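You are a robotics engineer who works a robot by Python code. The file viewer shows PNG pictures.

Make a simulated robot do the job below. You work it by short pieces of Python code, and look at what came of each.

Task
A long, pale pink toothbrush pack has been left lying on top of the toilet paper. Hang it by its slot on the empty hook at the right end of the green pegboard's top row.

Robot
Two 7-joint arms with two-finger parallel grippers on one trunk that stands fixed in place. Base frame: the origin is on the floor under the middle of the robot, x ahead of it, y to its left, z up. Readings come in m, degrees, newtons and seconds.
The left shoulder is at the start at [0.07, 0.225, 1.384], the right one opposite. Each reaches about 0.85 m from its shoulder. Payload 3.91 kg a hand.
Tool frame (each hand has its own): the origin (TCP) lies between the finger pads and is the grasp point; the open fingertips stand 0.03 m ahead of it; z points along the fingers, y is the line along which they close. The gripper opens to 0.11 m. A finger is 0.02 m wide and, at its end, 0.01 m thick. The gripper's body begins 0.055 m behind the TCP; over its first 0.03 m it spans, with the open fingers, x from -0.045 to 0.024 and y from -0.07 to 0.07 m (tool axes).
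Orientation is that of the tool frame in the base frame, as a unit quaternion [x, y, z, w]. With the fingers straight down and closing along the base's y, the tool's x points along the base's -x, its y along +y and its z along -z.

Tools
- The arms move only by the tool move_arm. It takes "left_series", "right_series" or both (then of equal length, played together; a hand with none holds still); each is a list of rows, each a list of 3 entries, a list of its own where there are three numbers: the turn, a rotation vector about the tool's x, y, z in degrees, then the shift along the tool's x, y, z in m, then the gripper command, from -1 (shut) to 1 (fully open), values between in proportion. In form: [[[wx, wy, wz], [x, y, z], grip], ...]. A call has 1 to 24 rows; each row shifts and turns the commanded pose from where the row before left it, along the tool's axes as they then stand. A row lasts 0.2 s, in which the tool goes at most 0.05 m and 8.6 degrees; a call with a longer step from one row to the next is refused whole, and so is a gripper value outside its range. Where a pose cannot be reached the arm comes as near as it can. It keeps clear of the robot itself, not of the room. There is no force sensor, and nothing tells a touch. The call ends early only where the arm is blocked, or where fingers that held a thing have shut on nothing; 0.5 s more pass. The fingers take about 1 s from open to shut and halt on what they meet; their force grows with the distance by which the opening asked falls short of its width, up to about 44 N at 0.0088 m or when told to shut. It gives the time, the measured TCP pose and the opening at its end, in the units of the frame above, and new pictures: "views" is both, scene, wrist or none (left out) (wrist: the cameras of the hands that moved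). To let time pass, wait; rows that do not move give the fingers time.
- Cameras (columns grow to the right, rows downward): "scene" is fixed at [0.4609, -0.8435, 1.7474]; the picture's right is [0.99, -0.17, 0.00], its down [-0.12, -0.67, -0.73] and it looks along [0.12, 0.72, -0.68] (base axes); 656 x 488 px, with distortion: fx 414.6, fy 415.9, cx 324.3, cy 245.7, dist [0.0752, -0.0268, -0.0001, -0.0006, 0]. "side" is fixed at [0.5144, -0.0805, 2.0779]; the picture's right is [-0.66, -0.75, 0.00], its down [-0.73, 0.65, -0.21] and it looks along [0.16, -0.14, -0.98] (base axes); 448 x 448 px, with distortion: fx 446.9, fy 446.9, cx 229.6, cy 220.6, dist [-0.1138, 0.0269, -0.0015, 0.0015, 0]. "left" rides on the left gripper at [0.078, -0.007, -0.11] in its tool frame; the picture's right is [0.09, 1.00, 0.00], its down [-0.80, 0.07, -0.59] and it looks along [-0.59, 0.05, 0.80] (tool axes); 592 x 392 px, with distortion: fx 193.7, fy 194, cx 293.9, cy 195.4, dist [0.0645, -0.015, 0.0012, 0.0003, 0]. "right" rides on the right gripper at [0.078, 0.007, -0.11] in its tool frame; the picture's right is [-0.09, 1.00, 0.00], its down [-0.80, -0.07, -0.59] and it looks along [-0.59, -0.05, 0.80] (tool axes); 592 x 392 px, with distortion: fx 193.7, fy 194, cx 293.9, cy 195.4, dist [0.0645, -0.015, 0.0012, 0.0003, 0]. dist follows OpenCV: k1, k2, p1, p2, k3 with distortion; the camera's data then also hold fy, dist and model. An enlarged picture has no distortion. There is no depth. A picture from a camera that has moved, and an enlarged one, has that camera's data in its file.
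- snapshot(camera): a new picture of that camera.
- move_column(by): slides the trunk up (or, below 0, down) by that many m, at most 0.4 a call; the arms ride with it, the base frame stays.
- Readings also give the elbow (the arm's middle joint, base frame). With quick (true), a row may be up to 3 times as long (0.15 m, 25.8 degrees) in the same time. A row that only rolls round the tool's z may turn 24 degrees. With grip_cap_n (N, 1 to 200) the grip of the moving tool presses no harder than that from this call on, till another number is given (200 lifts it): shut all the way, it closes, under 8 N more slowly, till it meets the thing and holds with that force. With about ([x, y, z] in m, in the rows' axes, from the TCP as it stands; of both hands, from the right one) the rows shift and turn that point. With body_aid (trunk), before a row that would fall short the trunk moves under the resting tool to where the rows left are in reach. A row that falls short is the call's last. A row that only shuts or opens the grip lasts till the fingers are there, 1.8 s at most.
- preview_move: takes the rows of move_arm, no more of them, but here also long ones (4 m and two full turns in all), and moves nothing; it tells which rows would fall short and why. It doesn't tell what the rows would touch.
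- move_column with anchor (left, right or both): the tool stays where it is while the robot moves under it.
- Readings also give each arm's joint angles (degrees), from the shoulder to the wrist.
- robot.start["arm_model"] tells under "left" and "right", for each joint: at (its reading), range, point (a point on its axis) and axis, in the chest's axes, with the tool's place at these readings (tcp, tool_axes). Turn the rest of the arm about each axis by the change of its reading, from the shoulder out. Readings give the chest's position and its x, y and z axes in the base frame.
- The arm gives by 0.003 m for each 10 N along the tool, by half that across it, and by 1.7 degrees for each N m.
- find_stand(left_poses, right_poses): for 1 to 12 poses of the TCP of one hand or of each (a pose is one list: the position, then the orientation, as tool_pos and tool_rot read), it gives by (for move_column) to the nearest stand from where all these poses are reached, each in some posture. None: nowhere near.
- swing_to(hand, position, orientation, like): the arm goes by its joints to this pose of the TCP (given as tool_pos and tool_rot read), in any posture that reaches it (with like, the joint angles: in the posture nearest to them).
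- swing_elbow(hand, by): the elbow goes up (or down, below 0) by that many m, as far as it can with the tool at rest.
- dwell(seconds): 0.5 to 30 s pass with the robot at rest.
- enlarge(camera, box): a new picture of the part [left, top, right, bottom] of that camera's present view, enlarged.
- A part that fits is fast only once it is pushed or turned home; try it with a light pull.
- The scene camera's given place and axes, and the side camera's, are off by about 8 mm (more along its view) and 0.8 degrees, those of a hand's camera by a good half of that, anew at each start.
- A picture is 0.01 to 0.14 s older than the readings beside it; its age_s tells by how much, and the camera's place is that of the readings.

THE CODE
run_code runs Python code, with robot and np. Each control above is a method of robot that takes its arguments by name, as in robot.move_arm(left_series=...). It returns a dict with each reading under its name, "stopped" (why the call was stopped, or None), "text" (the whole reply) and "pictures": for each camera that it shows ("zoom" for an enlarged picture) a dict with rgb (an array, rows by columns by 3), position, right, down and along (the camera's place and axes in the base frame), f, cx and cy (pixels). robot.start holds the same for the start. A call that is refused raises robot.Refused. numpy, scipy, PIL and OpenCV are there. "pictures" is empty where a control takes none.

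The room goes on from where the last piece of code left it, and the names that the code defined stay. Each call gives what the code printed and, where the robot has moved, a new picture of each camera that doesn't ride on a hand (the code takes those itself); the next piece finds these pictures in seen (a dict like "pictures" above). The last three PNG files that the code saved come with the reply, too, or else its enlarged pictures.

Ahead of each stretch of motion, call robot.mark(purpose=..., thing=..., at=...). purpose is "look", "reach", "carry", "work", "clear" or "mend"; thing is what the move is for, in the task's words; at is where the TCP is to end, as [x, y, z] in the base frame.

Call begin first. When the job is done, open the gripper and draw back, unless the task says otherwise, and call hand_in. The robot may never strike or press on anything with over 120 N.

Request:
begin()

```text
The code runs in /workdir/runs/start0.
t: 0.0
left_tool_pos: [0.505, 0.0799, 1.3626]
left_tool_rot: [0.0, 1.0, -0.001, -0.001]
left_gripper_width: 0.1101
left_joint angles: [140.3, 11.8, -121.1, 80.4, -83.7, 50.7, 147.5]
left_elbow: [0.2681, 0.2705, 1.6052]
right_tool_pos: [0.3955, -0.295, 1.3382]
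right_tool_rot: [0.0, 1.0, 0.001, 0.0]
right_gripper_width: 0.1099
right_joint angles: [-6.1, 139.3, 25.4, 116.6, -74.3, 49.0, 138.3]
right_elbow: [0.1134, -0.4133, 1.6121]
trunk travel left (down, up): [-0.879, 0.061]
chest position: [0.0063, -0.0027, 1.3841]
chest axes: [[1.0, 0.0002, -0.0036], [-0.0002, 1.0, 0.001], [0.0036, -0.001, 1.0]]
at 0 s; pictures: scene, side
```

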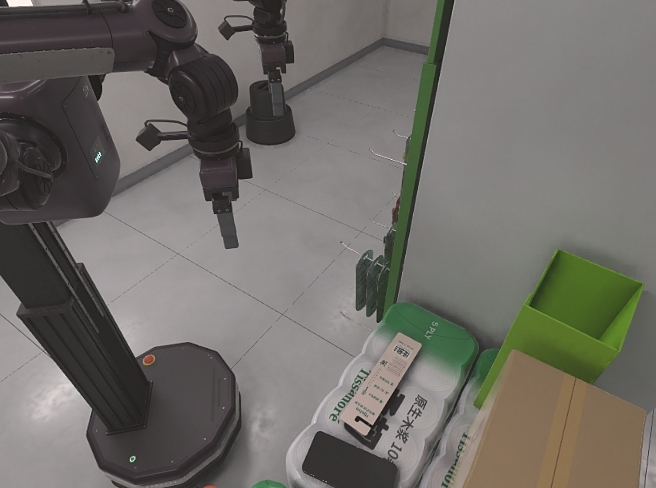

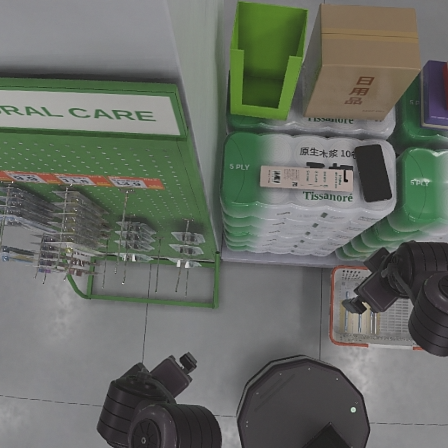

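```python
from PIL import Image
import json
print(robot.start.keys())
print(robot.start['arm_model'])
def sv(p,name): Image.fromarray(p['rgb']).save(name)
z1=robot.enlarge(camera='side',box=[245,125,395,225]); sv(z1['pictures']['zoom'],'a.png'); print({k:v for k,v in z1['pictures']['zoom'].items() if k!='rgb'}, z1['pictures']['zoom']['rgb'].shape)
z2=robot.enlarge(camera='scene',box=[300,310,460,470]); sv(z2['pictures']['zoom'],'b.png')
z3=robot.enlarge(camera='side',box=[60,160,230,320]); sv(z3['pictures']['zoom'],'c.png')
print(z3['text'])
```

```text
dict_keys(['stopped', 'text', 't', 'left_tool_pos', 'left_tool_rot', 'left_gripper_width', 'left_joint angles', 'left_elbow', 'right_tool_pos', 'right_tool_rot', 'right_gripper_width', 'right_joint angles', 'right_elbow', 'trunk travel left (down, up)', 'chest position', 'chest axes', 'pictures', 'arm_model'])
{'left': {'at': [140.33, 11.83, -121.09, 80.45, -83.71, 50.66, 147.49], 'range': [[-66.0, 170.0], [-23.0, 147.0], [-147.0, 147.0], [2.0, 144.0], [-84.0, 84.0], [-115.0, 115.0], [-172.0, 172.0]], 'point': [[0.065, 0.1564, 0.0003], [0.065, 0.2264, 0.0002], [0.121, 0.245, 0.0682], [0.2618, 0.2714, 0.223], [0.4452, 0.0524, 0.2203], [0.4945, 0.0835, 0.1731], [0.4949, 0.0834, 0.1181]], 'axis': [[0.0, -1.0, 0.001], [-0.7721, 0.0007, 0.6356], [-0.6221, -0.2058, -0.7554], [0.5938, 0.5048, -0.6265], [-0.5288, -0.3421, -0.7768], [-0.5378, 0.8431, -0.0052], [-0.0073, 0.0015, 1.0]], 'slides': [False, False, False, False, False, False, False], 'tcp': [0.4959, 0.0832, -0.0169], 'tool_axes': [[-1.0, -0.0004, -0.0073], [-0.0004, 1.0, -0.0015], [0.0073, -0.0015, -1.0]]}, 'right': {'at': [-6.13, 139.31, 25.4, 116.59, -74.26, 48.97, 138.28], 'range': [[-66.0, 170.0], [-23.0, 147.0], [-147.0, 147.0], [2.0, 144.0], [-84.0, 84.0], [-115.0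, 115.0], [-172.0, 172.0]], 'point': [[0.065, -0.1536, 0.0006], [0.065, -0.2236, 0.0007], [0.072, -0.2822, 0.0686], [0.107, -0.4124, 0.2308], [0.3431, -0.2551, 0.1967], [0.3857, -0.2928, 0.1478], [0.386, -0.2928, 0.0928]], 'axis': [[0.0, -1.0, 0.001], [-0.9947, 0.0001, 0.1032], [0.0783, -0.6511, 0.7549], [-0.3659, 0.6856, 0.6293], [0.485, -0.4366, 0.7577], [0.6652, 0.7466, 0.0044], [0.0068, -0.0001, -1.0]], 'slides': [False, False, False, False, False, False, False], 'tcp': [0.387, -0.2928, -0.0422], 'tool_axes': [[-1.0, -0.0004, -0.0068], [-0.0004, 1.0, -0.0001], [0.0068, -0.0001, -1.0]]}}
{'position': array([ 0.5144, -0.0805,  2.0779]), 'right': array([-0.6603, -0.751 ,  0.    ]), 'down': array([-0.7338,  0.6452, -0.2126]), 'along': array([ 0.1597, -0.1404, -0.9771]), 'f': 1308.5, 'cx': -45.2, 'cy': 359.7, 'age_s': 0.07} (448, 448, 3)
2.57 times; it has an f, cx and cy of its own
at 0 s; pictures: a.png, b.png, c.png
```

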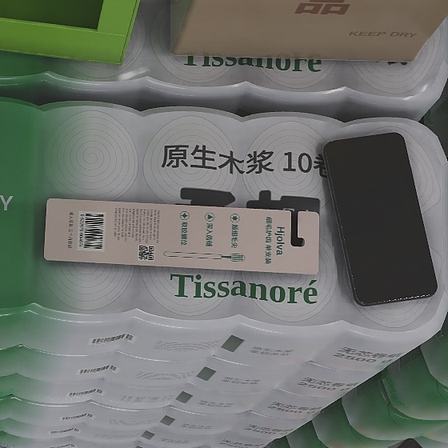

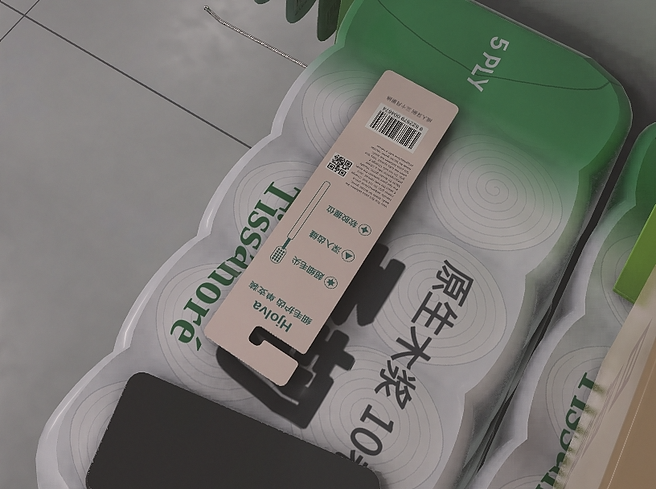

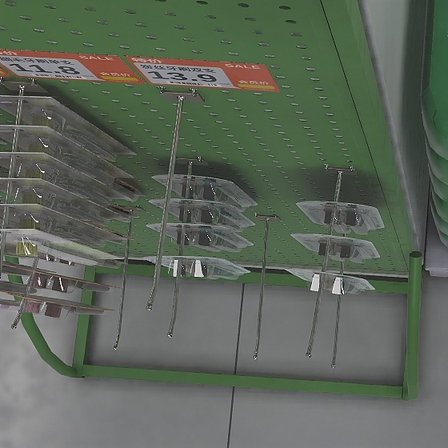

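```python
Z={}
def zm(name,cam,box):
    r=robot.enlarge(camera=cam,box=box); p=r['pictures']['zoom']; Z[name]=p; sv(p,name+'.png'); return p
zm('sc_hook','scene',[350,115,450,190])
zm('sd_hook','side',[90,180,170,295])
zm('sc_board','scene',[310,100,470,340])
```

```text
at 0 s; pictures: sc_hook.png, sd_hook.png, sc_board.png
```

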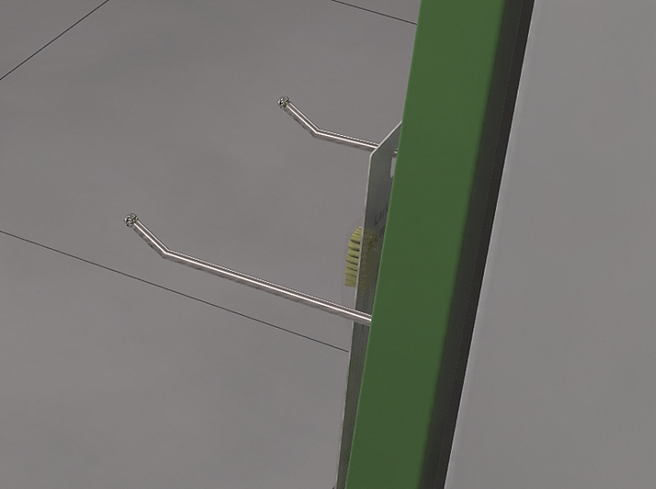

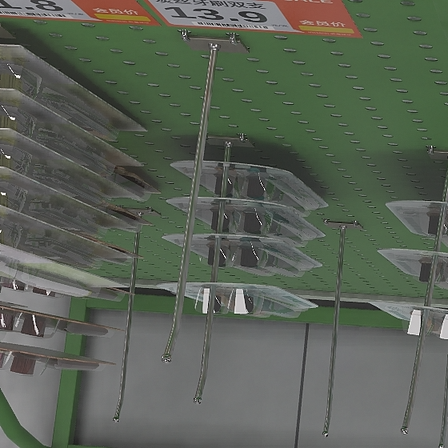

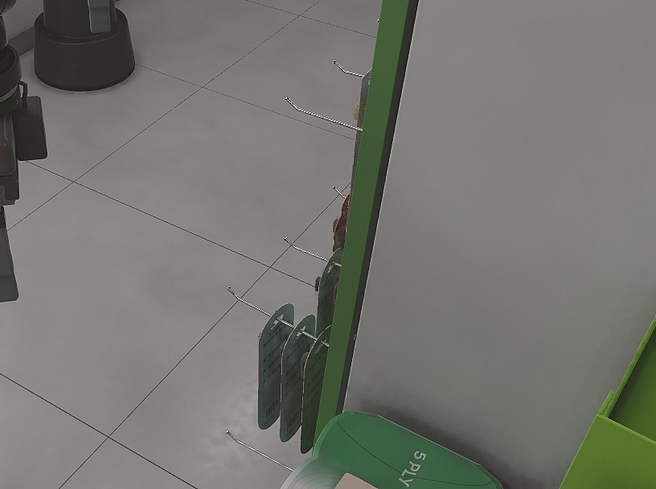

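```python
zm('sc_slot','scene',[325,385,415,452])
zm('sd_pack','side',[255,125,360,230])
zm('sc_pack','scene',[310,325,460,440])
```

```text
at 0 s; pictures: sc_slot.png, sd_pack.png, sc_pack.png
```

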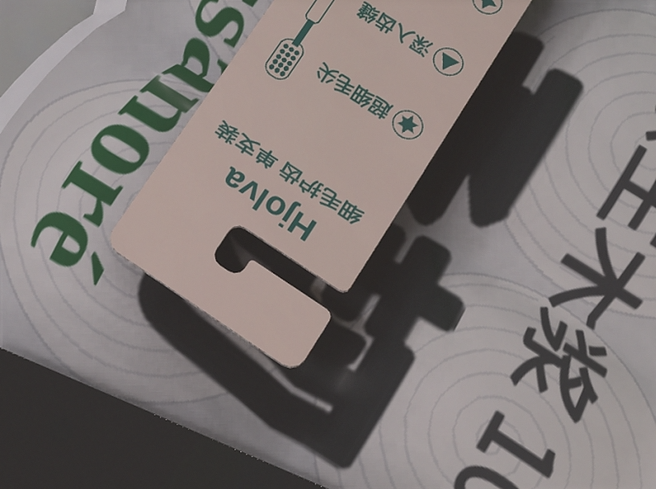

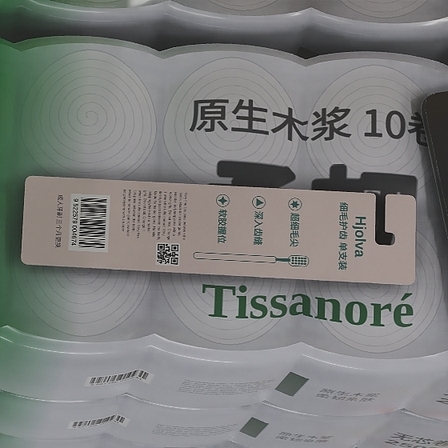

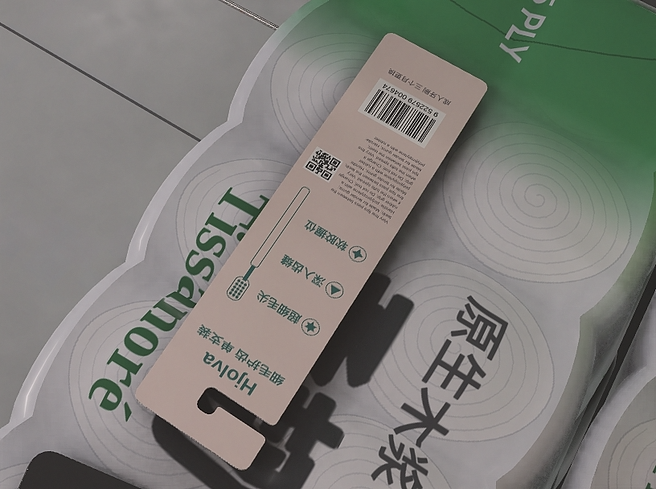

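```python
zm('sd_slot','side',[305,150,365,210])
for c in ['left','right']:
    p=robot.snapshot(camera=c)['pictures'][c]; Z[c+'0']=p; Image.fromarray(p['rgb']).resize((1184,784),Image.LANCZOS).save(c+'0.png')
    print({k:v for k,v in p.items() if k!='rgb'})
```

```text
{'position': array([0.4278, 0.0742, 1.4736]), 'right': array([-0.0897,  0.996 ,  0.0012]), 'down': array([0.8012, 0.0714, 0.5941]), 'along': array([ 0.5916,  0.0542, -0.8044]), 'f': 193.7, 'cx': 293.9, 'cy': 195.4, 'fy': 194.0, 'dist': array([ 0.0645, -0.015 ,  0.0012,  0.0003,  0.    ]), 'model': 'radial', 'age_s': 0.046}
{'position': array([ 0.319 , -0.2903,  1.4465]), 'right': array([8.630e-02, 9.963e-01, 2.000e-04]), 'down': array([ 0.8009, -0.0696,  0.5948]), 'along': array([ 0.5925, -0.0512, -0.8039]), 'f': 193.7, 'cx': 293.9, 'cy': 195.4, 'fy': 194.0, 'dist': array([ 0.0645, -0.015 ,  0.0012,  0.0003,  0.    ]), 'model': 'radial', 'age_s': 0.024}
at 0 s; pictures: sd_slot.png, left0.png, right0.png
```

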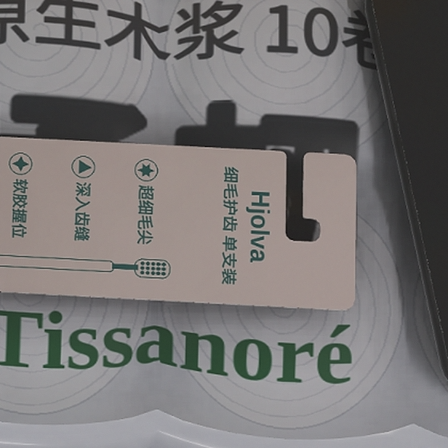

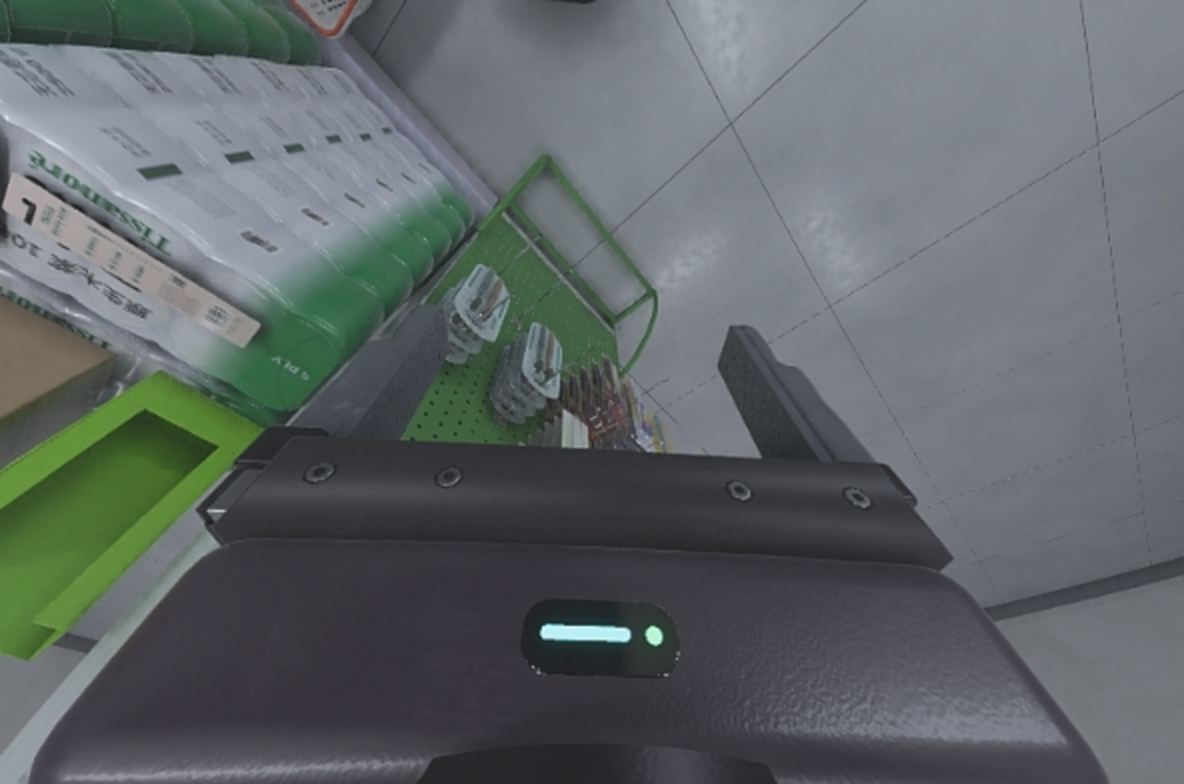

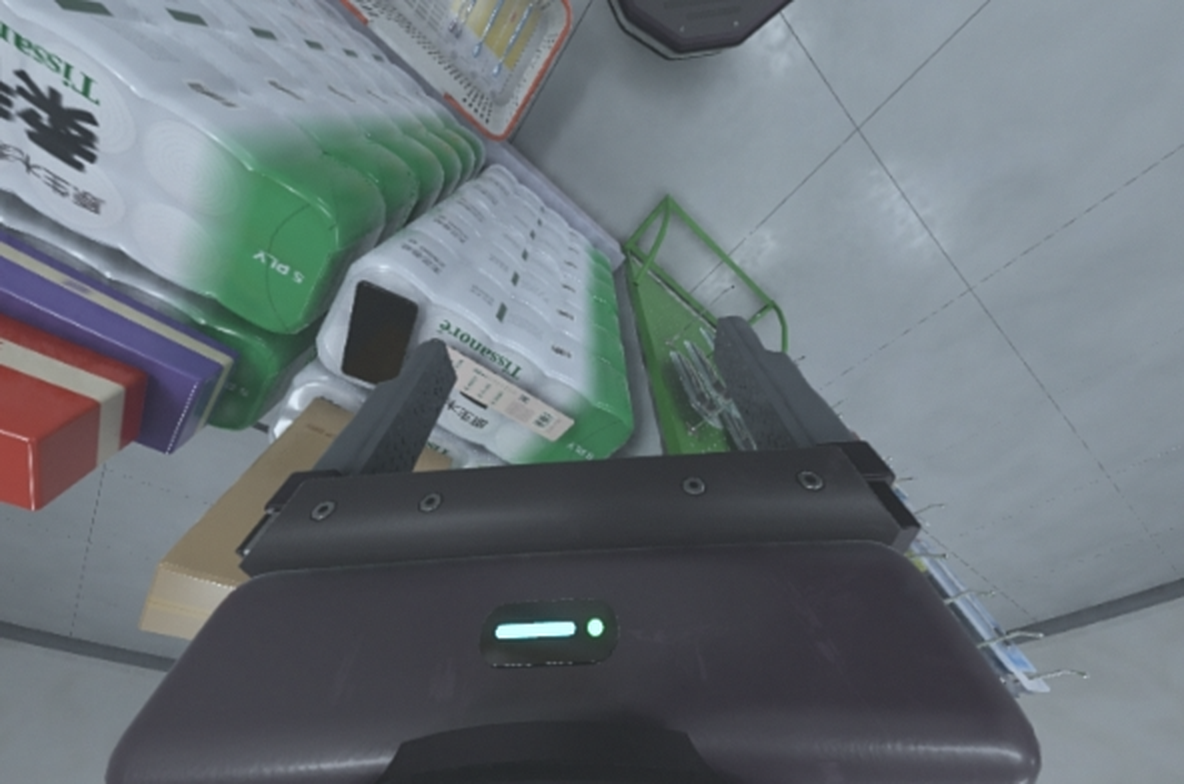

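```python
import cv2
from scipy.spatial.transform import Rotation as Rot
np.set_printoptions(precision=4,suppress=True)
def ray(p,uv):
    K=np.array([[p['f'],0,p['cx']],[0,p.get('fy',p['f']),p['cy']],[0,0,1.]])
    d=np.array(p['dist'],float) if 'dist' in p else np.zeros(5)
    x,y=cv2.undistortPoints(np.array([[uv]],float),K,d)[0,0]
    v=x*np.array(p['right'])+y*np.array(p['down'])+np.array(p['along'])
    return np.array(p['position'],float),v/np.linalg.norm(v)
def proj(p,X):
    X=np.atleast_2d(X)-p['position']
    c=np.c_[X@p['right'],X@p['down'],X@p['along']]
    K=np.array([[p['f'],0,p['cx']],[0,p.get('fy',p['f']),p['cy']],[0,0,1.]])
    d=np.array(p['dist'],float) if 'dist' in p else np.zeros(5)
    return cv2.projectPoints(c,np.zeros(3),np.zeros(3),K,d)[0][:,0]
def tri(*obs):
    A=np.zeros((3,3));b=np.zeros(3);rs=[]
    for p,uv in obs:
        o,v=ray(Z[p] if isinstance(p,str) else p,uv); M=np.eye(3)-np.outer(v,v); A+=M;b+=M@o; rs.append((o,M))
    X=np.linalg.solve(A,b)
    return X,np.array([np.linalg.norm(M@(X-o)) for o,M in rs])
def onz(p,uv,z):
    o,v=ray(Z[p] if isinstance(p,str) else p,uv); return o+v*(z-o[2])/v[2]
for n,o in dict(bot_far=[('sd_pack',(23,175)),('sc_pack',(490,82))],bot_near=[('sd_pack',(21,264)),('sc_pack',(388,30))],
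  top_near=[('sd_slot',(355,310)),('sc_slot',(108,245))],top_far=[('sd_slot',(355,154)),('sc_slot',(296,372))],
  slot=[('sd_slot',(312,231)),('sc_slot',(231,259))],
  tip=[('sd_hook',(166,358)),('sc_hook',(131,219))],bend=[('sd_hook',(173,328)),('sc_hook',(167,254))]).items():
    print(n,*tri(*o))
zm('l_pack','left',[0,70,150,190])
zm('r_pack','right',[200,150,310,235])
zm('r_hook','right',[420,220,570,370])
```

```text
bot_far [ 0.7467 -0.3887  1.0017] [0.0004 0.0004]
bot_near [ 0.7067 -0.3506  1.0009] [0.0009 0.0009]
top_near [ 0.5433 -0.5152  1.0087] [0.0023 0.0023]
top_far [ 0.5821 -0.5537  1.0102] [0.0015 0.0015]
slot [ 0.5727 -0.5238  1.0089] [0.0019 0.0019]
tip [0.7239 0.0304 1.2226] [0.0002 0.0002]
bend [0.7358 0.0196 1.2128] [0.0002 0.0002]
at 0 s; pictures: l_pack.png, r_pack.png, r_hook.png
```

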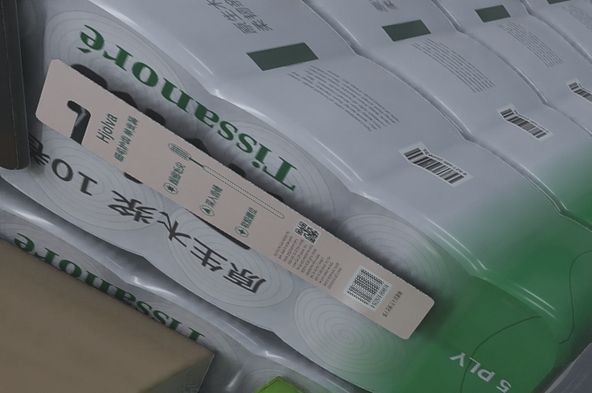

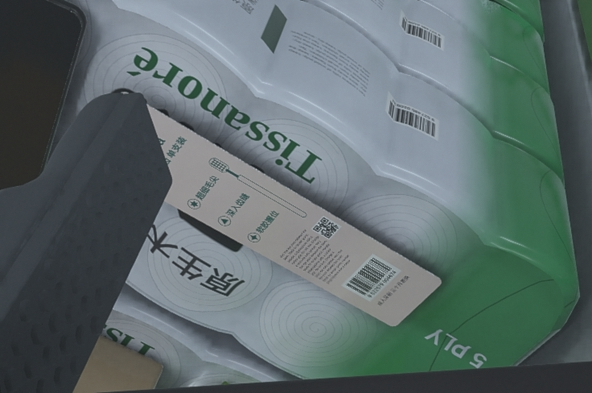

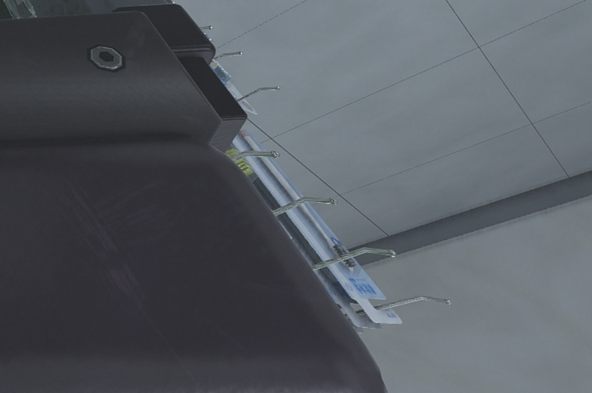

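```python
# orthorectify views on a plane in pack coordinates
def ortho(p,O,ex,ey,xr,yr,res):
    xs=np.arange(xr[0],xr[1],res); ys=np.arange(yr[0],yr[1],res)
    X,Y=np.meshgrid(xs,ys)
    P=O+X.reshape(-1,1)*ex+Y.reshape(-1,1)*ey
    uv=proj(p,P).reshape(len(ys),len(xs),2).astype(np.float32)
    return cv2.remap(p['rgb'],uv[...,0],uv[...,1],cv2.INTER_CUBIC)
O=np.array([0.645,-0.452,0.99]); ex=np.array([-.7071,-.7071,0]); ey=np.array([-.7071,.7071,0])
res=0.0005
ims={k:ortho(Z[k],O,ex,ey,(-.18,.18),(-.12,.1),res) for k in ['sd_pack','sc_pack','l_pack','r_pack']}
Image.fromarray(np.vstack([np.hstack([ims['sd_pack'],ims['sc_pack']]),np.hstack([ims['l_pack'],ims['r_pack']])])).save('o.png')
sift=cv2.SIFT_create(contrastThreshold=0.02)
kp={k:sift.detectAndCompute(cv2.cvtColor(v,cv2.COLOR_RGB2GRAY),None) for k,v in ims.items()}
def o2uv(k,pt): return proj(Z[k],O+(pt[0]*res-.18)*ex+(pt[1]*res-.12)*ey)[0]
M={}
for k in ['sc_pack','l_pack','r_pack']:
    ms=cv2.BFMatcher().knnMatch(kp['sd_pack'][1],kp[k][1],k=2); out=[]
    for a,b in ms:
        if a.distance<0.7*b.distance:
            p1=kp['sd_pack'][0][a.queryIdx].pt;p2=kp[k][0][a.trainIdx].pt
            if np.hypot(p1[0]-p2[0],p1[1]-p2[1])<80:
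                X,e=tri(('sd_pack',o2uv('sd_pack',p1)),(k,o2uv(k,p2)))
                out.append([(X-O)@ex,(X-O)@ey,X[2],e[0],*o2uv('sd_pack',p1),*o2uv(k,p2)])
    out=np.array(out); M[k]=out
    on=(abs(out[:,0])<.117)&(abs(out[:,1])<.028)
    print(k,len(out),on.sum())
    for nm,s in (('card',on),('paper',~on)):
        q=out[s]
        for it in range(5):
            A=np.c_[np.ones(len(q)),q[:,0],q[:,1]]; c=np.linalg.lstsq(A,q[:,2],rcond=None)[0]; r=q[:,2]-A@c; q=q[abs(r)<max(2*r.std(),0.0005)]
        print(nm,c,len(q),r.std(),np.median(q[:,3]))
```

```text
sc_pack 281 97
card [ 1.0054  0.0381 -0.0164] 91 0.0001042145174352186 0.0011507173359776015
paper [ 0.9917 -0.0011 -0.0173] 138 0.0005998097843321466 0.0009232489389643642
l_pack 219 61
card [ 0.9772  0.0412 -0.3066] 58 0.0039029472502414143 0.0059621827802677175
paper [ 0.9655  0.0099 -0.0158] 129 0.0007149484722686755 0.006893781573726745
r_pack 201 54
card [1.005  0.0427 0.0175] 49 0.00020470803768669657 0.0042476320771780655
paper [0.9914 0.0178 0.0109] 116 0.00042669617098944283 0.004770716060092459
at 0 s; pictures: o.png
```

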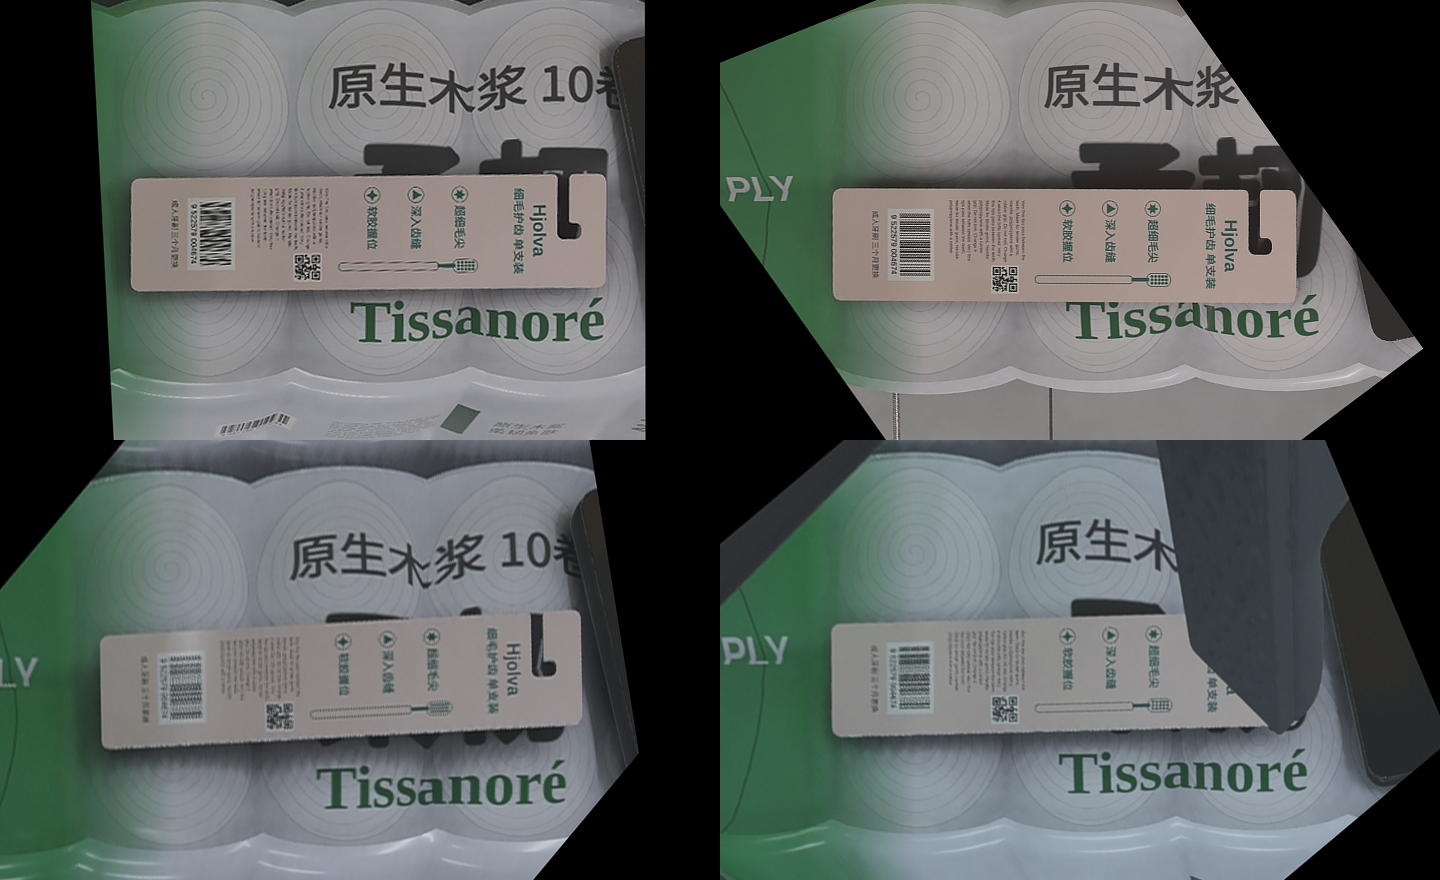

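```python
zm('sc_rg','scene',[115,105,315,255])
zm('sc_rf','scene',[180,185,280,260])
zm('sc_lg','scene',[205,5,365,125])
```

```text
at 0 s; pictures: sc_rg.png, sc_rf.png, sc_lg.png
```

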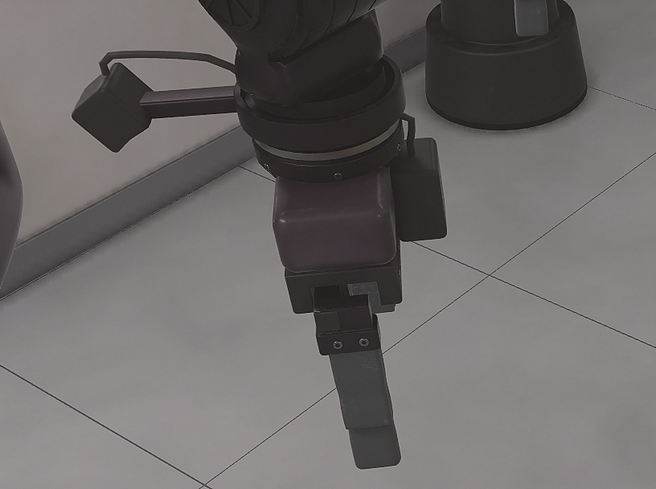

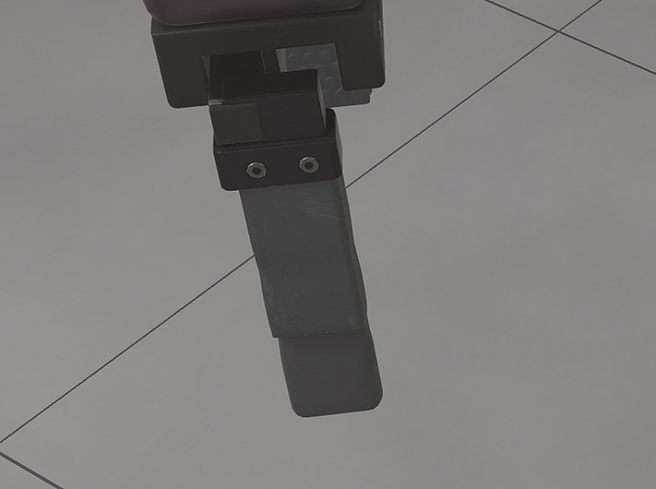

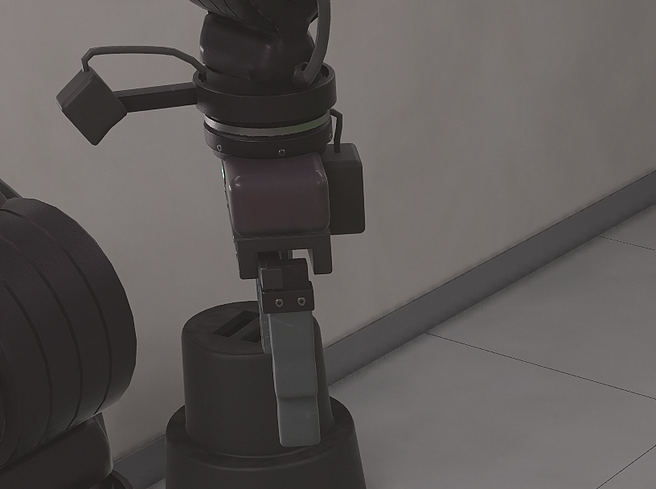

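```python
from scipy.optimize import least_squares
AM=robot.start['arm_model']; CH=np.array(robot.start['chest position']); CA=np.array(robot.start['chest axes']).T
def fk(h,q,dz=0,full=False):
    m=AM[h]; R=np.eye(3); t=np.zeros(3); pts=[]
    for i in range(7):
        a=np.array(m['axis'][i]);a=a/np.linalg.norm(a);p=np.array(m['point'][i])
        pts.append(R@p+t)
        Ri=Rot.from_rotvec(a*np.radians(q[i]-m['at'][i])).as_matrix()
        t=t+R@(p-Ri@p); R=R@Ri
    c=CH+[0,0,dz]
    P=c+CA@(R@np.array(m['tcp'])+t); Rt=CA@R@np.array(m['tool_axes']).T
    if full: return P,Rt,np.array([c+CA@p for p in pts])
    return P,Rt
def ik(h,P,R,q0,dz=0,w=1e-5,margin=2):
    rg=np.array(AM[h]['range']); lo=rg[:,0]+margin; hi=rg[:,1]-margin; q0=np.clip(q0,lo+.01,hi-.01)
    def f(q):
        p,r=fk(h,q,dz); return np.r_[p-P,0.2*Rot.from_matrix(r@R.T).as_rotvec(),w*(q-q0)]
    s=least_squares(f,q0,bounds=(lo,hi),x_scale=50,max_nfev=60); return s.x,np.linalg.norm(s.fun[:6])
def frame(z,x):
    z=np.array(z,float);z/=np.linalg.norm(z);x=np.array(x,float);x=x-z*(x@z);x/=np.linalg.norm(x);return np.c_[x,np.cross(z,x),z]
def pose(P,R): return [float(v) for v in np.r_[P,Rot.from_matrix(R).as_quat()]]
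for h in ['left','right']:
    P,R,pts=fk(h,AM[h]['at'],full=True); print(P,np.linalg.norm(pts[3]-pts[1]),np.linalg.norm(pts[5]-pts[3]),np.linalg.norm(P-pts[5]))
hb=onz('sd_hook',(214,47),1.212); print('hook base',hb)
tip=np.array([0.7239,0.0304,1.2226]); d=hb-tip; d[2]=0; print(np.linalg.norm(d)); d/=np.linalg.norm(d); print(d)
up=np.array([0,0,1.])
for s in [0,0.06]:
    P=tip+d*(s-0.015)-up*0.06
    for h in ['left','right']:
        print(s,h,robot.find_stand(**{h+'_poses':[pose(P,frame(d,up))]})['text'])
for u in [0,0.07]:
  for lean in [0,10,20,30]:
    a=np.radians(lean); z=-up*np.cos(a)-ex*np.sin(a)
    P=O+ex*u+up*0.035
    print(u,lean,robot.find_stand(right_poses=[pose(P,frame(z,ex))])['text'])
```

```text
[0.5021 0.0806 1.3655] 0.3006595796442056 0.3032272932605204 0.1900067209572271
[ 0.3932 -0.2954  1.3402] 0.30059335474149185 0.3144324321027085 0.1900057737985087
hook base [ 0.8377 -0.0877  1.212 ]
0.16404587117632927
[ 0.6938 -0.7202  0.    ]
0 left by: -0.1
0 right by: None
0.06 left by: -0.2
0.06 right by: None
0 0 by: -0.1
0 10 by: -0.1
0 20 by: -0.1
0 30 by: -0.2
0.07 0 by: -0.1
0.07 10 by: -0.1
0.07 20 by: -0.1
0.07 30 by: -0.2
at 0 s; pictures: scene, side
```

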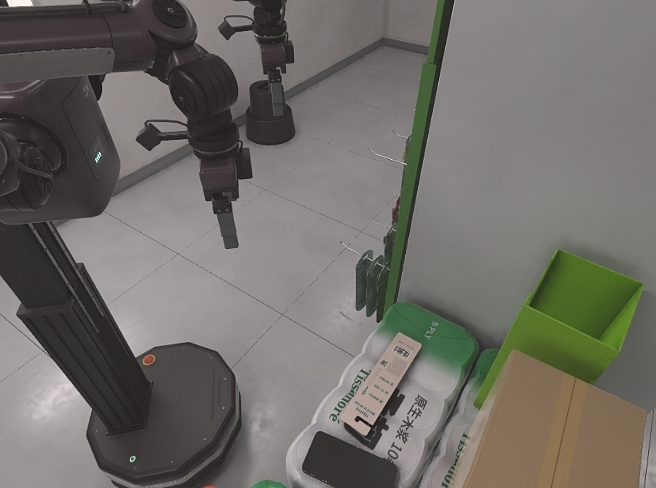

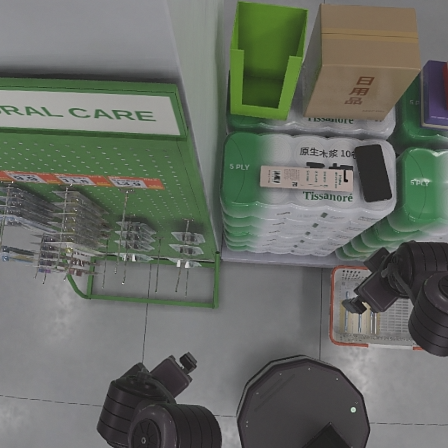

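```python
from scipy.spatial.transform import Slerp
def interp(P0,R0,P1,R1,n):
    s=Slerp([0,1],Rot.from_matrix([R0,R1])); return [(P0+(P1-P0)*t,s(t).as_matrix()) for t in np.linspace(0,1,n+1)[1:]]
def sim(h,q,way,dz,n=12,verbose=True):
    P,R=fk(h,q,dz); q=np.array(q,float)
    for P1,R1 in way:
        worst=0
        for p,r in interp(P,R,P1,R1,n):
            q,e=ik(h,p,r,q,dz,w=3e-5); worst=max(worst,e)
        P,R=P1,R1
        if verbose: print('  ',h,q.round(0),'err %.4f/%.4f'%(worst,e),'elbow',fk(h,q,dz,True)[2][3].round(2))
    return q
print(robot.find_stand(left_poses=[pose(O+up*0.035,frame(-up,ex))])['text'],robot.find_stand(left_poses=[pose(O+up*0.035,frame(-up,-ex))])['text'])
dz=-0.17
for u,lean in [(0,0),(0,10),(0.07,0)]:
  for yaw in [0,15]:
    a=np.radians(lean); z=-up*np.cos(a)-ex*np.sin(a); P=O+ex*u+up*0.005-z*0.03; R=frame(z,ex)
    n=np.array([-np.sin(np.radians(yaw)),np.cos(np.radians(yaw)),0]); zh=n*np.cos(a)-up*np.sin(a)
    print(u,lean,yaw)
    sim('right',AM['right']['at'],[(P+up*0.07,R),(P,R),(P+up*0.06,R),(np.array([0.48,-0.12,1.13+u]),frame(zh,up))],dz)
for yaw in [0,15]:
    n=np.array([-np.sin(np.radians(yaw)),np.cos(np.radians(yaw)),0]); H=np.array([0.48,-0.09,1.17])
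    sim('left',AM['left']['at'],[(H+n*0.08,frame(-n,up)),(H,frame(-n,up)),(tip-d*0.04-up*0.055,frame(d,up)),(tip+d*0.07-up*0.065,frame(d,up))],dz,n=20)
```

```text
by: None by: None
0 0 0
   right [-62. 145.  49.  42. -82.  32.  48.] err 0.0353/0.0353 elbow [ 0.3  -0.39  1.32]
   right [-64. 145.  37.  49. -67.  39.  59.] err 0.0343/0.0288 elbow [ 0.31 -0.39  1.31]
   right [-64. 145.  50.  41. -82.  31.  48.] err 0.0336/0.0336 elbow [ 0.31 -0.39  1.31]
   right [-64. 145.  46.  69. -82. 113. 170.] err 0.1126/0.1126 elbow [ 0.31 -0.39  1.31]
0 0 15
   right [-62. 145.  49.  42. -82.  32.  48.] err 0.0353/0.0353 elbow [ 0.3  -0.39  1.32]
   right [-64. 145.  37.  49. -67.  39.  59.] err 0.0343/0.0288 elbow [ 0.31 -0.39  1.31]
   right [-64. 145.  50.  41. -82.  31.  48.] err 0.0336/0.0336 elbow [ 0.31 -0.39  1.31]
   right [-64. 145.  47.  72. -82. 113. 170.] err 0.0885/0.0724 elbow [ 0.31 -0.39  1.31]
0 10 0
   right [-61. 145.  41.  40. -75.  45.  50.] err 0.0157/0.0157 elbow [ 0.3  -0.39  1.32]
   right [-64. 145.  31.  46. -58.  50.  63.] err 0.0148/0.0066 elbow [ 0.31 -0.39  1.31]
   right [-62. 145.  41.  40. -74.  45.  51.] err 0.0141/0.0141 elbow [ 0.3  -0.39  1.32]
   right [-64. 145.  44.  68. -82. 113. 170.] err 0.1099/0.1099 elbow [ 0.31 -0.39  1.31]
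0 10 15
   right [-61. 145.  41.  40. -75.  45.  50.] err 0.0157/0.0157 elbow [ 0.3  -0.39  1.32]
   right [-64. 145.  31.  46. -58.  50.  63.] err 0.0148/0.0066 elbow [ 0.31 -0.39  1.31]
   right [-62. 145.  41.  40. -74.  45.  51.] err 0.0141/0.0141 elbow [ 0.3  -0.39  1.32]
   right [-64. 145.  47.  71. -82. 109. 170.] err 0.0693/0.0693 elbow [ 0.31 -0.39  1.31]
0.07 0 0
   right [-59. 145.  33.  41. -82.  44.  42.] err 0.0152/0.0152 elbow [ 0.3  -0.39  1.33]
   right [-64. 145.  28.  44. -71.  47.  51.] err 0.0140/0.0054 elbow [ 0.3  -0.39  1.31]
   right [-60. 145.  34.  40. -82.  44.  42.] err 0.0132/0.0132 elbow [ 0.3  -0.39  1.33]
   right [-64. 145.  53.  66. -82. 113. 170.] err 0.1068/0.1068 elbow [ 0.3  -0.39  1.31]
0.07 0 15
   right [-59. 145.  33.  41. -82.  44.  42.] err 0.0152/0.0152 elbow [ 0.3  -0.39  1.33]
   right [-64. 145.  28.  44. -71.  47.  51.] err 0.0140/0.0054 elbow [ 0.3  -0.39  1.31]
   right [-60. 145.  34.  40. -82.  44.  42.] err 0.0132/0.0132 elbow [ 0.3  -0.39  1.33]
   right [-64. 145.  54.  69. -82. 113. 170.] err 0.0865/0.0638 elbow [ 0.31 -0.39  1.32]
   left [  96.   12. -110.   43.  -82.  113.  170.] err 0.1300/0.1300 elbow [0.37 0.27 1.24]
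   left [  90.   -9. -106.   17.  -82.  113.  170.] err 0.1344/0.1337 elbow [0.36 0.16 1.21]
   left [ 80.   8.  15.   4. -76.  -9. 170.] err 0.1336/0.0920 elbow [0.37 0.27 1.18]
   left [ 81.  -3.   9.   4. -53.  -3. 170.] err 0.0900/0.0452 elbow [0.37 0.21 1.19]
   left [-14. -21. -21. 136. -36. -44. 170.] err 0.1462/0.1279 elbow [0.02 0.11 0.94]
   left [ -4. -21. -23. 124. -35. -39. 170.] err 0.1267/0.1063 elbow [0.07 0.11 0.94]
   left [ 51. -21.  41.  69. -70. -42. 170.] err 0.1060/0.0417 elbow [0.3  0.13 1.05]
   left [ 54. -21.  26.  57. -47. -35. 169.] err 0.0393/0.0000 elbow [0.31 0.13 1.06]
at 0 s; pictures: scene, side
```

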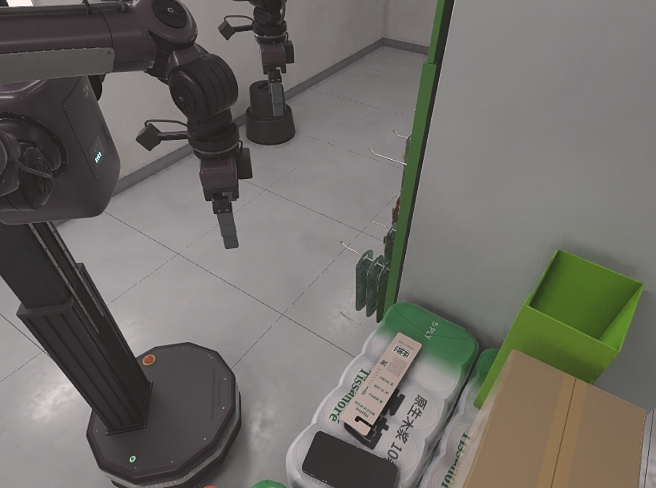

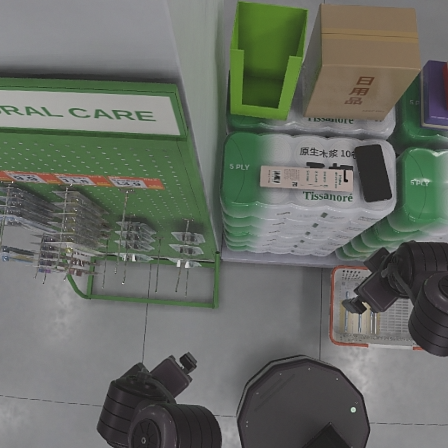

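```python
import time
MD={}
for h in AM:
    m=AM[h]; A=np.array(m['axis']);A/=np.linalg.norm(A,axis=1)[:,None]
    K=np.array([[[0,-a[2],a[1]],[a[2],0,-a[0]],[-a[1],a[0],0]] for a in A])
    MD[h]=dict(A=A,K=K,K2=K@K,p=np.array(m['point']),at=np.array(m['at']),tcp=np.array(m['tcp']),T=np.array(m['tool_axes']).T,rg=np.array(m['range']))
I3=np.eye(3)
def fkj(h,q,dz=0):
    m=MD[h]; R=CA.copy(); t=CH+[0,0,dz]; th=np.radians(q-m['at']); pts=np.empty((7,3)); ax=np.empty((7,3))
    Rs=I3+np.sin(th)[:,None,None]*m['K']+(1-np.cos(th))[:,None,None]*m['K2']
    for i in range(7):
        p=m['p'][i]; pts[i]=R@p+t; ax[i]=R@m['A'][i]; R=R@Rs[i]; t=pts[i]-R@p
    P=R@m['tcp']+t
    return P,R@m['T'],pts,np.vstack([np.cross(ax,P-pts).T,0.2*ax.T])
def ik2(h,P,R,q,dz,it=60,cen=0.15):
    m=MD[h]; lo=m['rg'][:,0]+1; hi=m['rg'][:,1]-1; q=np.clip(np.array(q,float),lo,hi)
    for k in range(it):
        p,r,pts,J=fkj(h,q,dz); e=np.r_[P-p,0.2*cv2.Rodrigues(R@r.T)[0][:,0]]
        g=(np.exp(-(q-lo)/15)-np.exp(-(hi-q)/15))*cen*(k<it-6)
        W=np.ones(7)
        for _ in range(2):
            Jw=J*W; Ji=Jw.T@np.linalg.inv(Jw@Jw.T+1e-5*np.eye(6)); dq=Ji@e+W*g-Ji@(Jw@g)
            bad=((q<=lo+1e-6)&(dq<0))|((q>=hi-1e-6)&(dq>0))
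            if not bad.any(): break
            W[bad]=0
        s=np.abs(dq).max(); 
        if s>0.4: dq*=0.4/s
        q=np.clip(q+np.degrees(dq),lo,hi)
    p,r,pts,J=fkj(h,q,dz); e=np.r_[P-p,0.2*cv2.Rodrigues(R@r.T)[0][:,0]]
    return q,np.linalg.norm(e)
def marg(h,q): rg=MD[h]['rg']; return np.minimum(q-rg[:,0],rg[:,1]-q).min()
rng=np.random.default_rng(0)
def sols(h,P,R,dz,n=12):
    out=[]
    for i in range(n):
        rg=MD[h]['rg']; q,e=ik2(h,P,R,rng.uniform(rg[:,0],rg[:,1]),dz,it=80,cen=0.4)
        if e<5e-4 and not any(np.abs(q-o).max()<40 for o in out): out.append(q)
    return sorted(out,key=lambda q:-marg(h,q))
def show(h,P,R,dz,tag=''):
    print(tag)
    for q in sols(h,P,R,dz)[:3]: print('   ',h,q.round(0),'m %.0f'%marg(h,q),'elbow',fkj(h,q,dz)[2][3].round(2))
t0=time.time()
for dz in [-0.1,-0.17]:
  for u,lean in [(0,0),(0,12),(0.07,0)]:
    for sg in [1,-1]:
        a=np.radians(lean); z=-up*np.cos(a)-ex*np.sin(a); P=O+ex*u+up*0.005-z*0.03; show('right',P,frame(z,sg*ex),dz,f'dz{dz} u{u} lean{lean} sg{sg}')
  for sg in [1,-1]:
    show('right',np.array([0.48,-0.08,1.12]),frame([0,1,0],sg*up),dz,f'hand R sg{sg}')
    show('left',np.array([0.48,-0.05,1.17]),frame([0,-1,0],sg*up),dz,f'hand L sg{sg}')
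    show('left',tip+d*0.06-up*0.065,frame(d,sg*up),dz,f'hook L sg{sg}')
print(time.time()-t0)
```

```text
dz-0.1 u0 lean0 sg1
dz-0.1 u0 lean0 sg-1
    right [  56.   18.   12.   48.    0. -105.  113.] m 10 elbow [ 0.32 -0.32  1.14]
dz-0.1 u0 lean12 sg1
    right [ 100.   36. -130.   34.  -66.   41.   51.] m 17 elbow [ 0.32 -0.39  1.32]
    right [104.  21. 146.  38.  61.  43. 159.] m 1 elbow [ 0.34 -0.34  1.34]
dz-0.1 u0 lean12 sg-1
    right [ 101.   36. -132.   35.  -65.   41. -128.] m 15 elbow [ 0.32 -0.39  1.32]
    right [101.  21. 140.  31.  69.  39. -12.] m 7 elbow [ 0.34 -0.35  1.32]
dz-0.1 u0.07 lean0 sg1
    right [ 101.   35. -136.   32.  -75.   38.   44.] m 9 elbow [ 0.32 -0.39  1.32]
    right [108.  19. 141.  47.  54.  50. 151.] m 6 elbow [ 0.34 -0.33  1.36]
    right [  48.   21.   19.   59.   -3. -110.  -70.] m 5 elbow [ 0.29 -0.34  1.11]
dz-0.1 u0.07 lean0 sg-1
    right [105.  18. 135.  42.  64.  46. -20.] m 12 elbow [ 0.35 -0.33  1.34]
    right [  48.   22.   17.   58.    4. -110.  104.] m 5 elbow [ 0.29 -0.34  1.11]
hand R sg1
    right [  68.   64.  -90.  103.   -0.   50. -112.] m 41 elbow [ 0.21 -0.49  1.23]
hand L sg1
    left [  53.   44.  -61.  105.  -24.   30. -118.] m 39 elbow [0.26 0.42 1.16]
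hook L sg1
    left [  74.   24.  -86.   63.    8.    9. -101.] m 47 elbow [0.34 0.33 1.21]
    left [ 49. -21.  29.  55. -49. -31. 162.] m 2 elbow [0.3  0.13 1.11]
hand R sg-1
    right [ 42.  58. -52. 102. -29.  48.  53.] m 42 elbow [ 0.19 -0.47  1.16]
hand L sg-1
    left [ 54.  44. -62. 105. -23.  31.  62.] m 39 elbow [0.26 0.42 1.16]
hook L sg-1
    left [ 56.  16. -44.  62. -20.   6.  45.] m 39 elbow [0.32 0.29 1.13]
dz-0.17 u0 lean0 sg1
    right [  61.   19.    9.   50.    3. -113.  -69.] m 2 elbow [ 0.33 -0.33  1.1 ]
dz-0.17 u0 lean0 sg-1
    right [  61.   19.    8.   49.    5. -113.  109.] m 2 elbow [ 0.33 -0.33  1.1 ]
dz-0.17 u0 lean12 sg1
    right [ 109.   33. -138.   33.  -71.   48.   50.] m 9 elbow [ 0.32 -0.38  1.28]
    right [  58.   16.   23.   57.    0. -111.  -71.] m 4 elbow [ 0.32 -0.32  1.08]
    right [-64. 146.  28.  45. -54.  54.  65.] m 1 elbow [ 0.31 -0.39  1.31]
dz-0.17 u0 lean12 sg-1
    right [ 109.   33. -139.   34.  -70.   48. -130.] m 8 elbow [ 0.32 -0.38  1.28]
    right [  58.   16.   22.   57.    3. -111.  107.] m 4 elbow [ 0.32 -0.32  1.08]
    right [110.  22. 145.  36.  68.  49. -14.] m 2 elbow [ 0.33 -0.35  1.29]
dz-0.17 u0.07 lean0 sg1
    right [118.  19. 142.  50.  53.  58. 149.] m 5 elbow [ 0.33 -0.33  1.33]
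    right [ 108.   31. -146.   29.  -81.   48.   39.] m 1 elbow [ 0.33 -0.37  1.28]
dz-0.17 u0.07 lean0 sg-1
    right [115.  19. 138.  45.  62.  55. -23.] m 9 elbow [ 0.33 -0.34  1.32]
    right [ 108.   31. -146.   29.  -81.   48. -141.] m 1 elbow [ 0.33 -0.37  1.28]
hand R sg1
    right [  47.   61.  -49.  107.  -27.   46. -117.] m 37 elbow [ 0.2  -0.48  1.12]
    right [-61. 129.  28. 105.  49.  42. -79.] m 5 elbow [ 0.25 -0.45  1.29]
hand L sg1
    left [ 83.  50. -89. 109.  -1.  31. -97.] m 35 elbow [0.28 0.44 1.19]
    left [-63. 143.  42. 107.  40.  25. -76.] m 3 elbow [0.3  0.4  1.31]
hook L sg1
    left [ 82.  27. -86.  67.   2.   6. -97.] m 50 elbow [0.35 0.34 1.18]
    left [ 53. -22.  28.  59. -48. -37. 169.] m 1 elbow [0.31 0.12 1.06]
hand R sg-1
    right [ 57.  64. -63. 108. -17.  48.  69.] m 36 elbow [ 0.2  -0.49  1.14]
    right [-61. 129.  28. 105.  49.  42. 101.] m 5 elbow [ 0.25 -0.45  1.29]
hand L sg-1
    left [ 57.  43. -53. 108. -30.  28.  69.] m 36 elbow [0.27 0.42 1.1 ]
hook L sg-1
    left [ 71.  24. -65.  66. -10.   5.  67.] m 47 elbow [0.34 0.33 1.13]
3.7195327281951904
at 0 s; pictures: none, as the robot has not moved
```

```python
def gpose(u,lean,zt=0.9917+0.004):
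    a=np.radians(lean); z=-up*np.cos(a)-ex*np.sin(a); T=O+ex*u; T[2]=zt+0.01*np.sin(a); return T-z*0.03,frame(z,ex)
for dz in [-0.17,-0.21,-0.25,-0.29]:
  for lean in [5,10,15,20]:
    P,R=gpose(0.07,lean); s=''
    for hh in [0,0.07]:
        q,e=ik2('right',P+up*hh,R,[-55,140,28,50,-54,54,65],dz,it=80,cen=0.3); s+=f' {q.round(0)} m{marg("right",q):.0f} e{e:.4f}'
    print(dz,lean,s)
  for s_ in [-0.03,0.08]:
    q,e=ik2('left',tip+d*(s_-.015)-up*0.08,frame(d,up),[82,27,-86,67,2,6,-97],dz); print('   hook',q.round(0),round(e,4))
  for zz in [1.1,1.2]:
   for yaw in [0,20]:
    a=np.radians(15);n=np.array([-np.sin(np.radians(yaw)),np.cos(np.radians(yaw)),0]); zh=n*np.cos(a)-up*np.sin(a)
    q,e=ik2('right',np.array([0.5,-0.1,zz]),frame(zh,up),[-55,129,28,105,49,42,-79],dz,it=80,cen=0.3); print('   ho',zz,yaw,q.round(0),round(e,4))
```

```text
-0.17 5  [-55. 146.   9.  56. -43.  57.  73.] m1 e0.0000 [-59. 146.  26.  38. -83.  58.  39.] m1 e0.0286
-0.17 10  [-52. 142.  10.  59. -39.  55.  74.] m5 e0.0000 [-46. 146.   6.  56. -43.  64.  71.] m1 e0.0000
-0.17 15  [-50. 138.  11.  61. -36.  54.  74.] m9 e0.0000 [-43. 142.   7.  59. -41.  62.  72.] m5 e0.0000
-0.17 20  [-48. 134.  11.  63. -33.  53.  75.] m13 e0.0000 [-41. 137.   9.  61. -39.  60.  73.] m10 e0.0000
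   hook [  76.   47.  -83.   90.    3.    4. -100.] 0.0
   hook [  79.   25.  -84.   65.    2.    7. -100.] 0.0
   ho 1.1 0 [-54. 128.  29. 104.  28.  47. -86.] 0.0
   ho 1.1 20 [-65. 146.  24.  80.  71.  62. -58.] 0.0009
   ho 1.2 0 [-43. 124.  35. 105.  20.  51. -77.] 0.0
   ho 1.2 20 [-60. 131.  49.  89.  32.  74. -71.] 0.0
-0.21 5  [-59. 146.  22.  43. -69.  56.  51.] m1 e0.0000 [-54. 146.  28.  38. -83.  52.  39.] m1 e0.0140
-0.21 10  [-48. 144.   8.  58. -42.  60.  72.] m3 e0.0000 [-54. 146.  22.  38. -83.  64.  38.] m1 e0.0274
-0.21 15  [-46. 140.   9.  60. -40.  58.  72.] m7 e0.0000 [-41. 145.   3.  57. -39.  67.  74.] m2 e0.0000
-0.21 20  [-44. 135.  10.  62. -37.  57.  73.] m12 e0.0000 [-38. 141.   5.  59. -38.  65.  74.] m6 e0.0000
   hook [ 80.  48. -82.  91.  -1.   3. -97.] 0.0
   hook [ 83.  26. -83.  66.  -2.   6. -97.] 0.0
   ho 1.1 0 [-49. 126.  31. 105.  24.  48. -83.] 0.0
   ho 1.1 20 [-64. 133.  44.  89.  33.  72. -78.] 0.0
   ho 1.2 0 [-41. 124.  38. 104.  18.  53. -73.] 0.0
   ho 1.2 20 [-59. 131.  53.  88.  31.  76. -66.] 0.0
-0.25 5  [-58. 146.  25.  39. -83.  58.  40.] m1 e0.0311 [-38. 146.  11.  58. -61.  64.  61.] m1 e0.0415
-0.25 10  [-47. 146.   9.  53. -51.  64.  65.] m1 e0.0000 [-46. 146.  17.  46. -83.  70.  41.] m1 e0.0601
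-0.25 15  [-43. 142.   6.  58. -41.  63.  72.] m5 e0.0000 [-48. 146.  16.  41. -76.  70.  43.] m1 e0.0211
-0.25 20  [-40. 138.   8.  60. -39.  61.  73.] m9 e0.0000 [-36. 144.   1.  56. -33.  72.  78.] m3 e0.0000
   hook [ 84.  48. -80.  92.  -6.   2. -94.] 0.0
   hook [ 87.  26. -82.  66.  -5.   6. -95.] 0.0
   ho 1.1 0 [-45. 125.  34. 105.  21.  50. -79.] 0.0
   ho 1.1 20 [-61. 132.  47.  89.  32.  73. -73.] 0.0
   ho 1.2 0 [-39. 124.  42. 102.  17.  55. -68.] 0.0
   ho 1.2 20 [-58. 131.  59.  86.  29.  78. -62.] 0.0
-0.29 5  [-53. 146.  28.  39. -83.  52.  40.] m1 e0.0166 [-43. 146.  25.  43. -83.  52.  41.] m1 e0.0365
-0.29 10  [-52. 146.  20.  40. -83.  66.  39.] m1 e0.0363 [-31. 146.   6.  61. -57.  72.  66.] m1 e0.0649
-0.29 15  [-40. 146.   2.  56. -38.  69.  75.] m1 e0.0000 [-30. 146.   1.  61. -43.  76.  75.] m1 e0.0518
-0.29 20  [-38. 141.   4.  58. -37.  67.  74.] m6 e0.0000 [-41. 146.   9.  44. -62.  77.  54.] m1 e0.0127
   hook [ 89.  47. -79.  91. -10.   2. -91.] 0.0
   hook [ 91.  25. -81.  65.  -9.   6. -93.] 0.0
   ho 1.1 0 [-42. 124.  37. 105.  19.  52. -75.] 0.0
   ho 1.1 20 [-59. 131.  51.  88.  31.  75. -69.] 0.0
   ho 1.2 0 [-37. 124.  46.  99.  16.  57. -63.] 0.0
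   ho 1.2 20 [-58. 131.  65.  83.  25.  80. -59.] 0.0
at 0 s; pictures: none, as the robot has not moved
```

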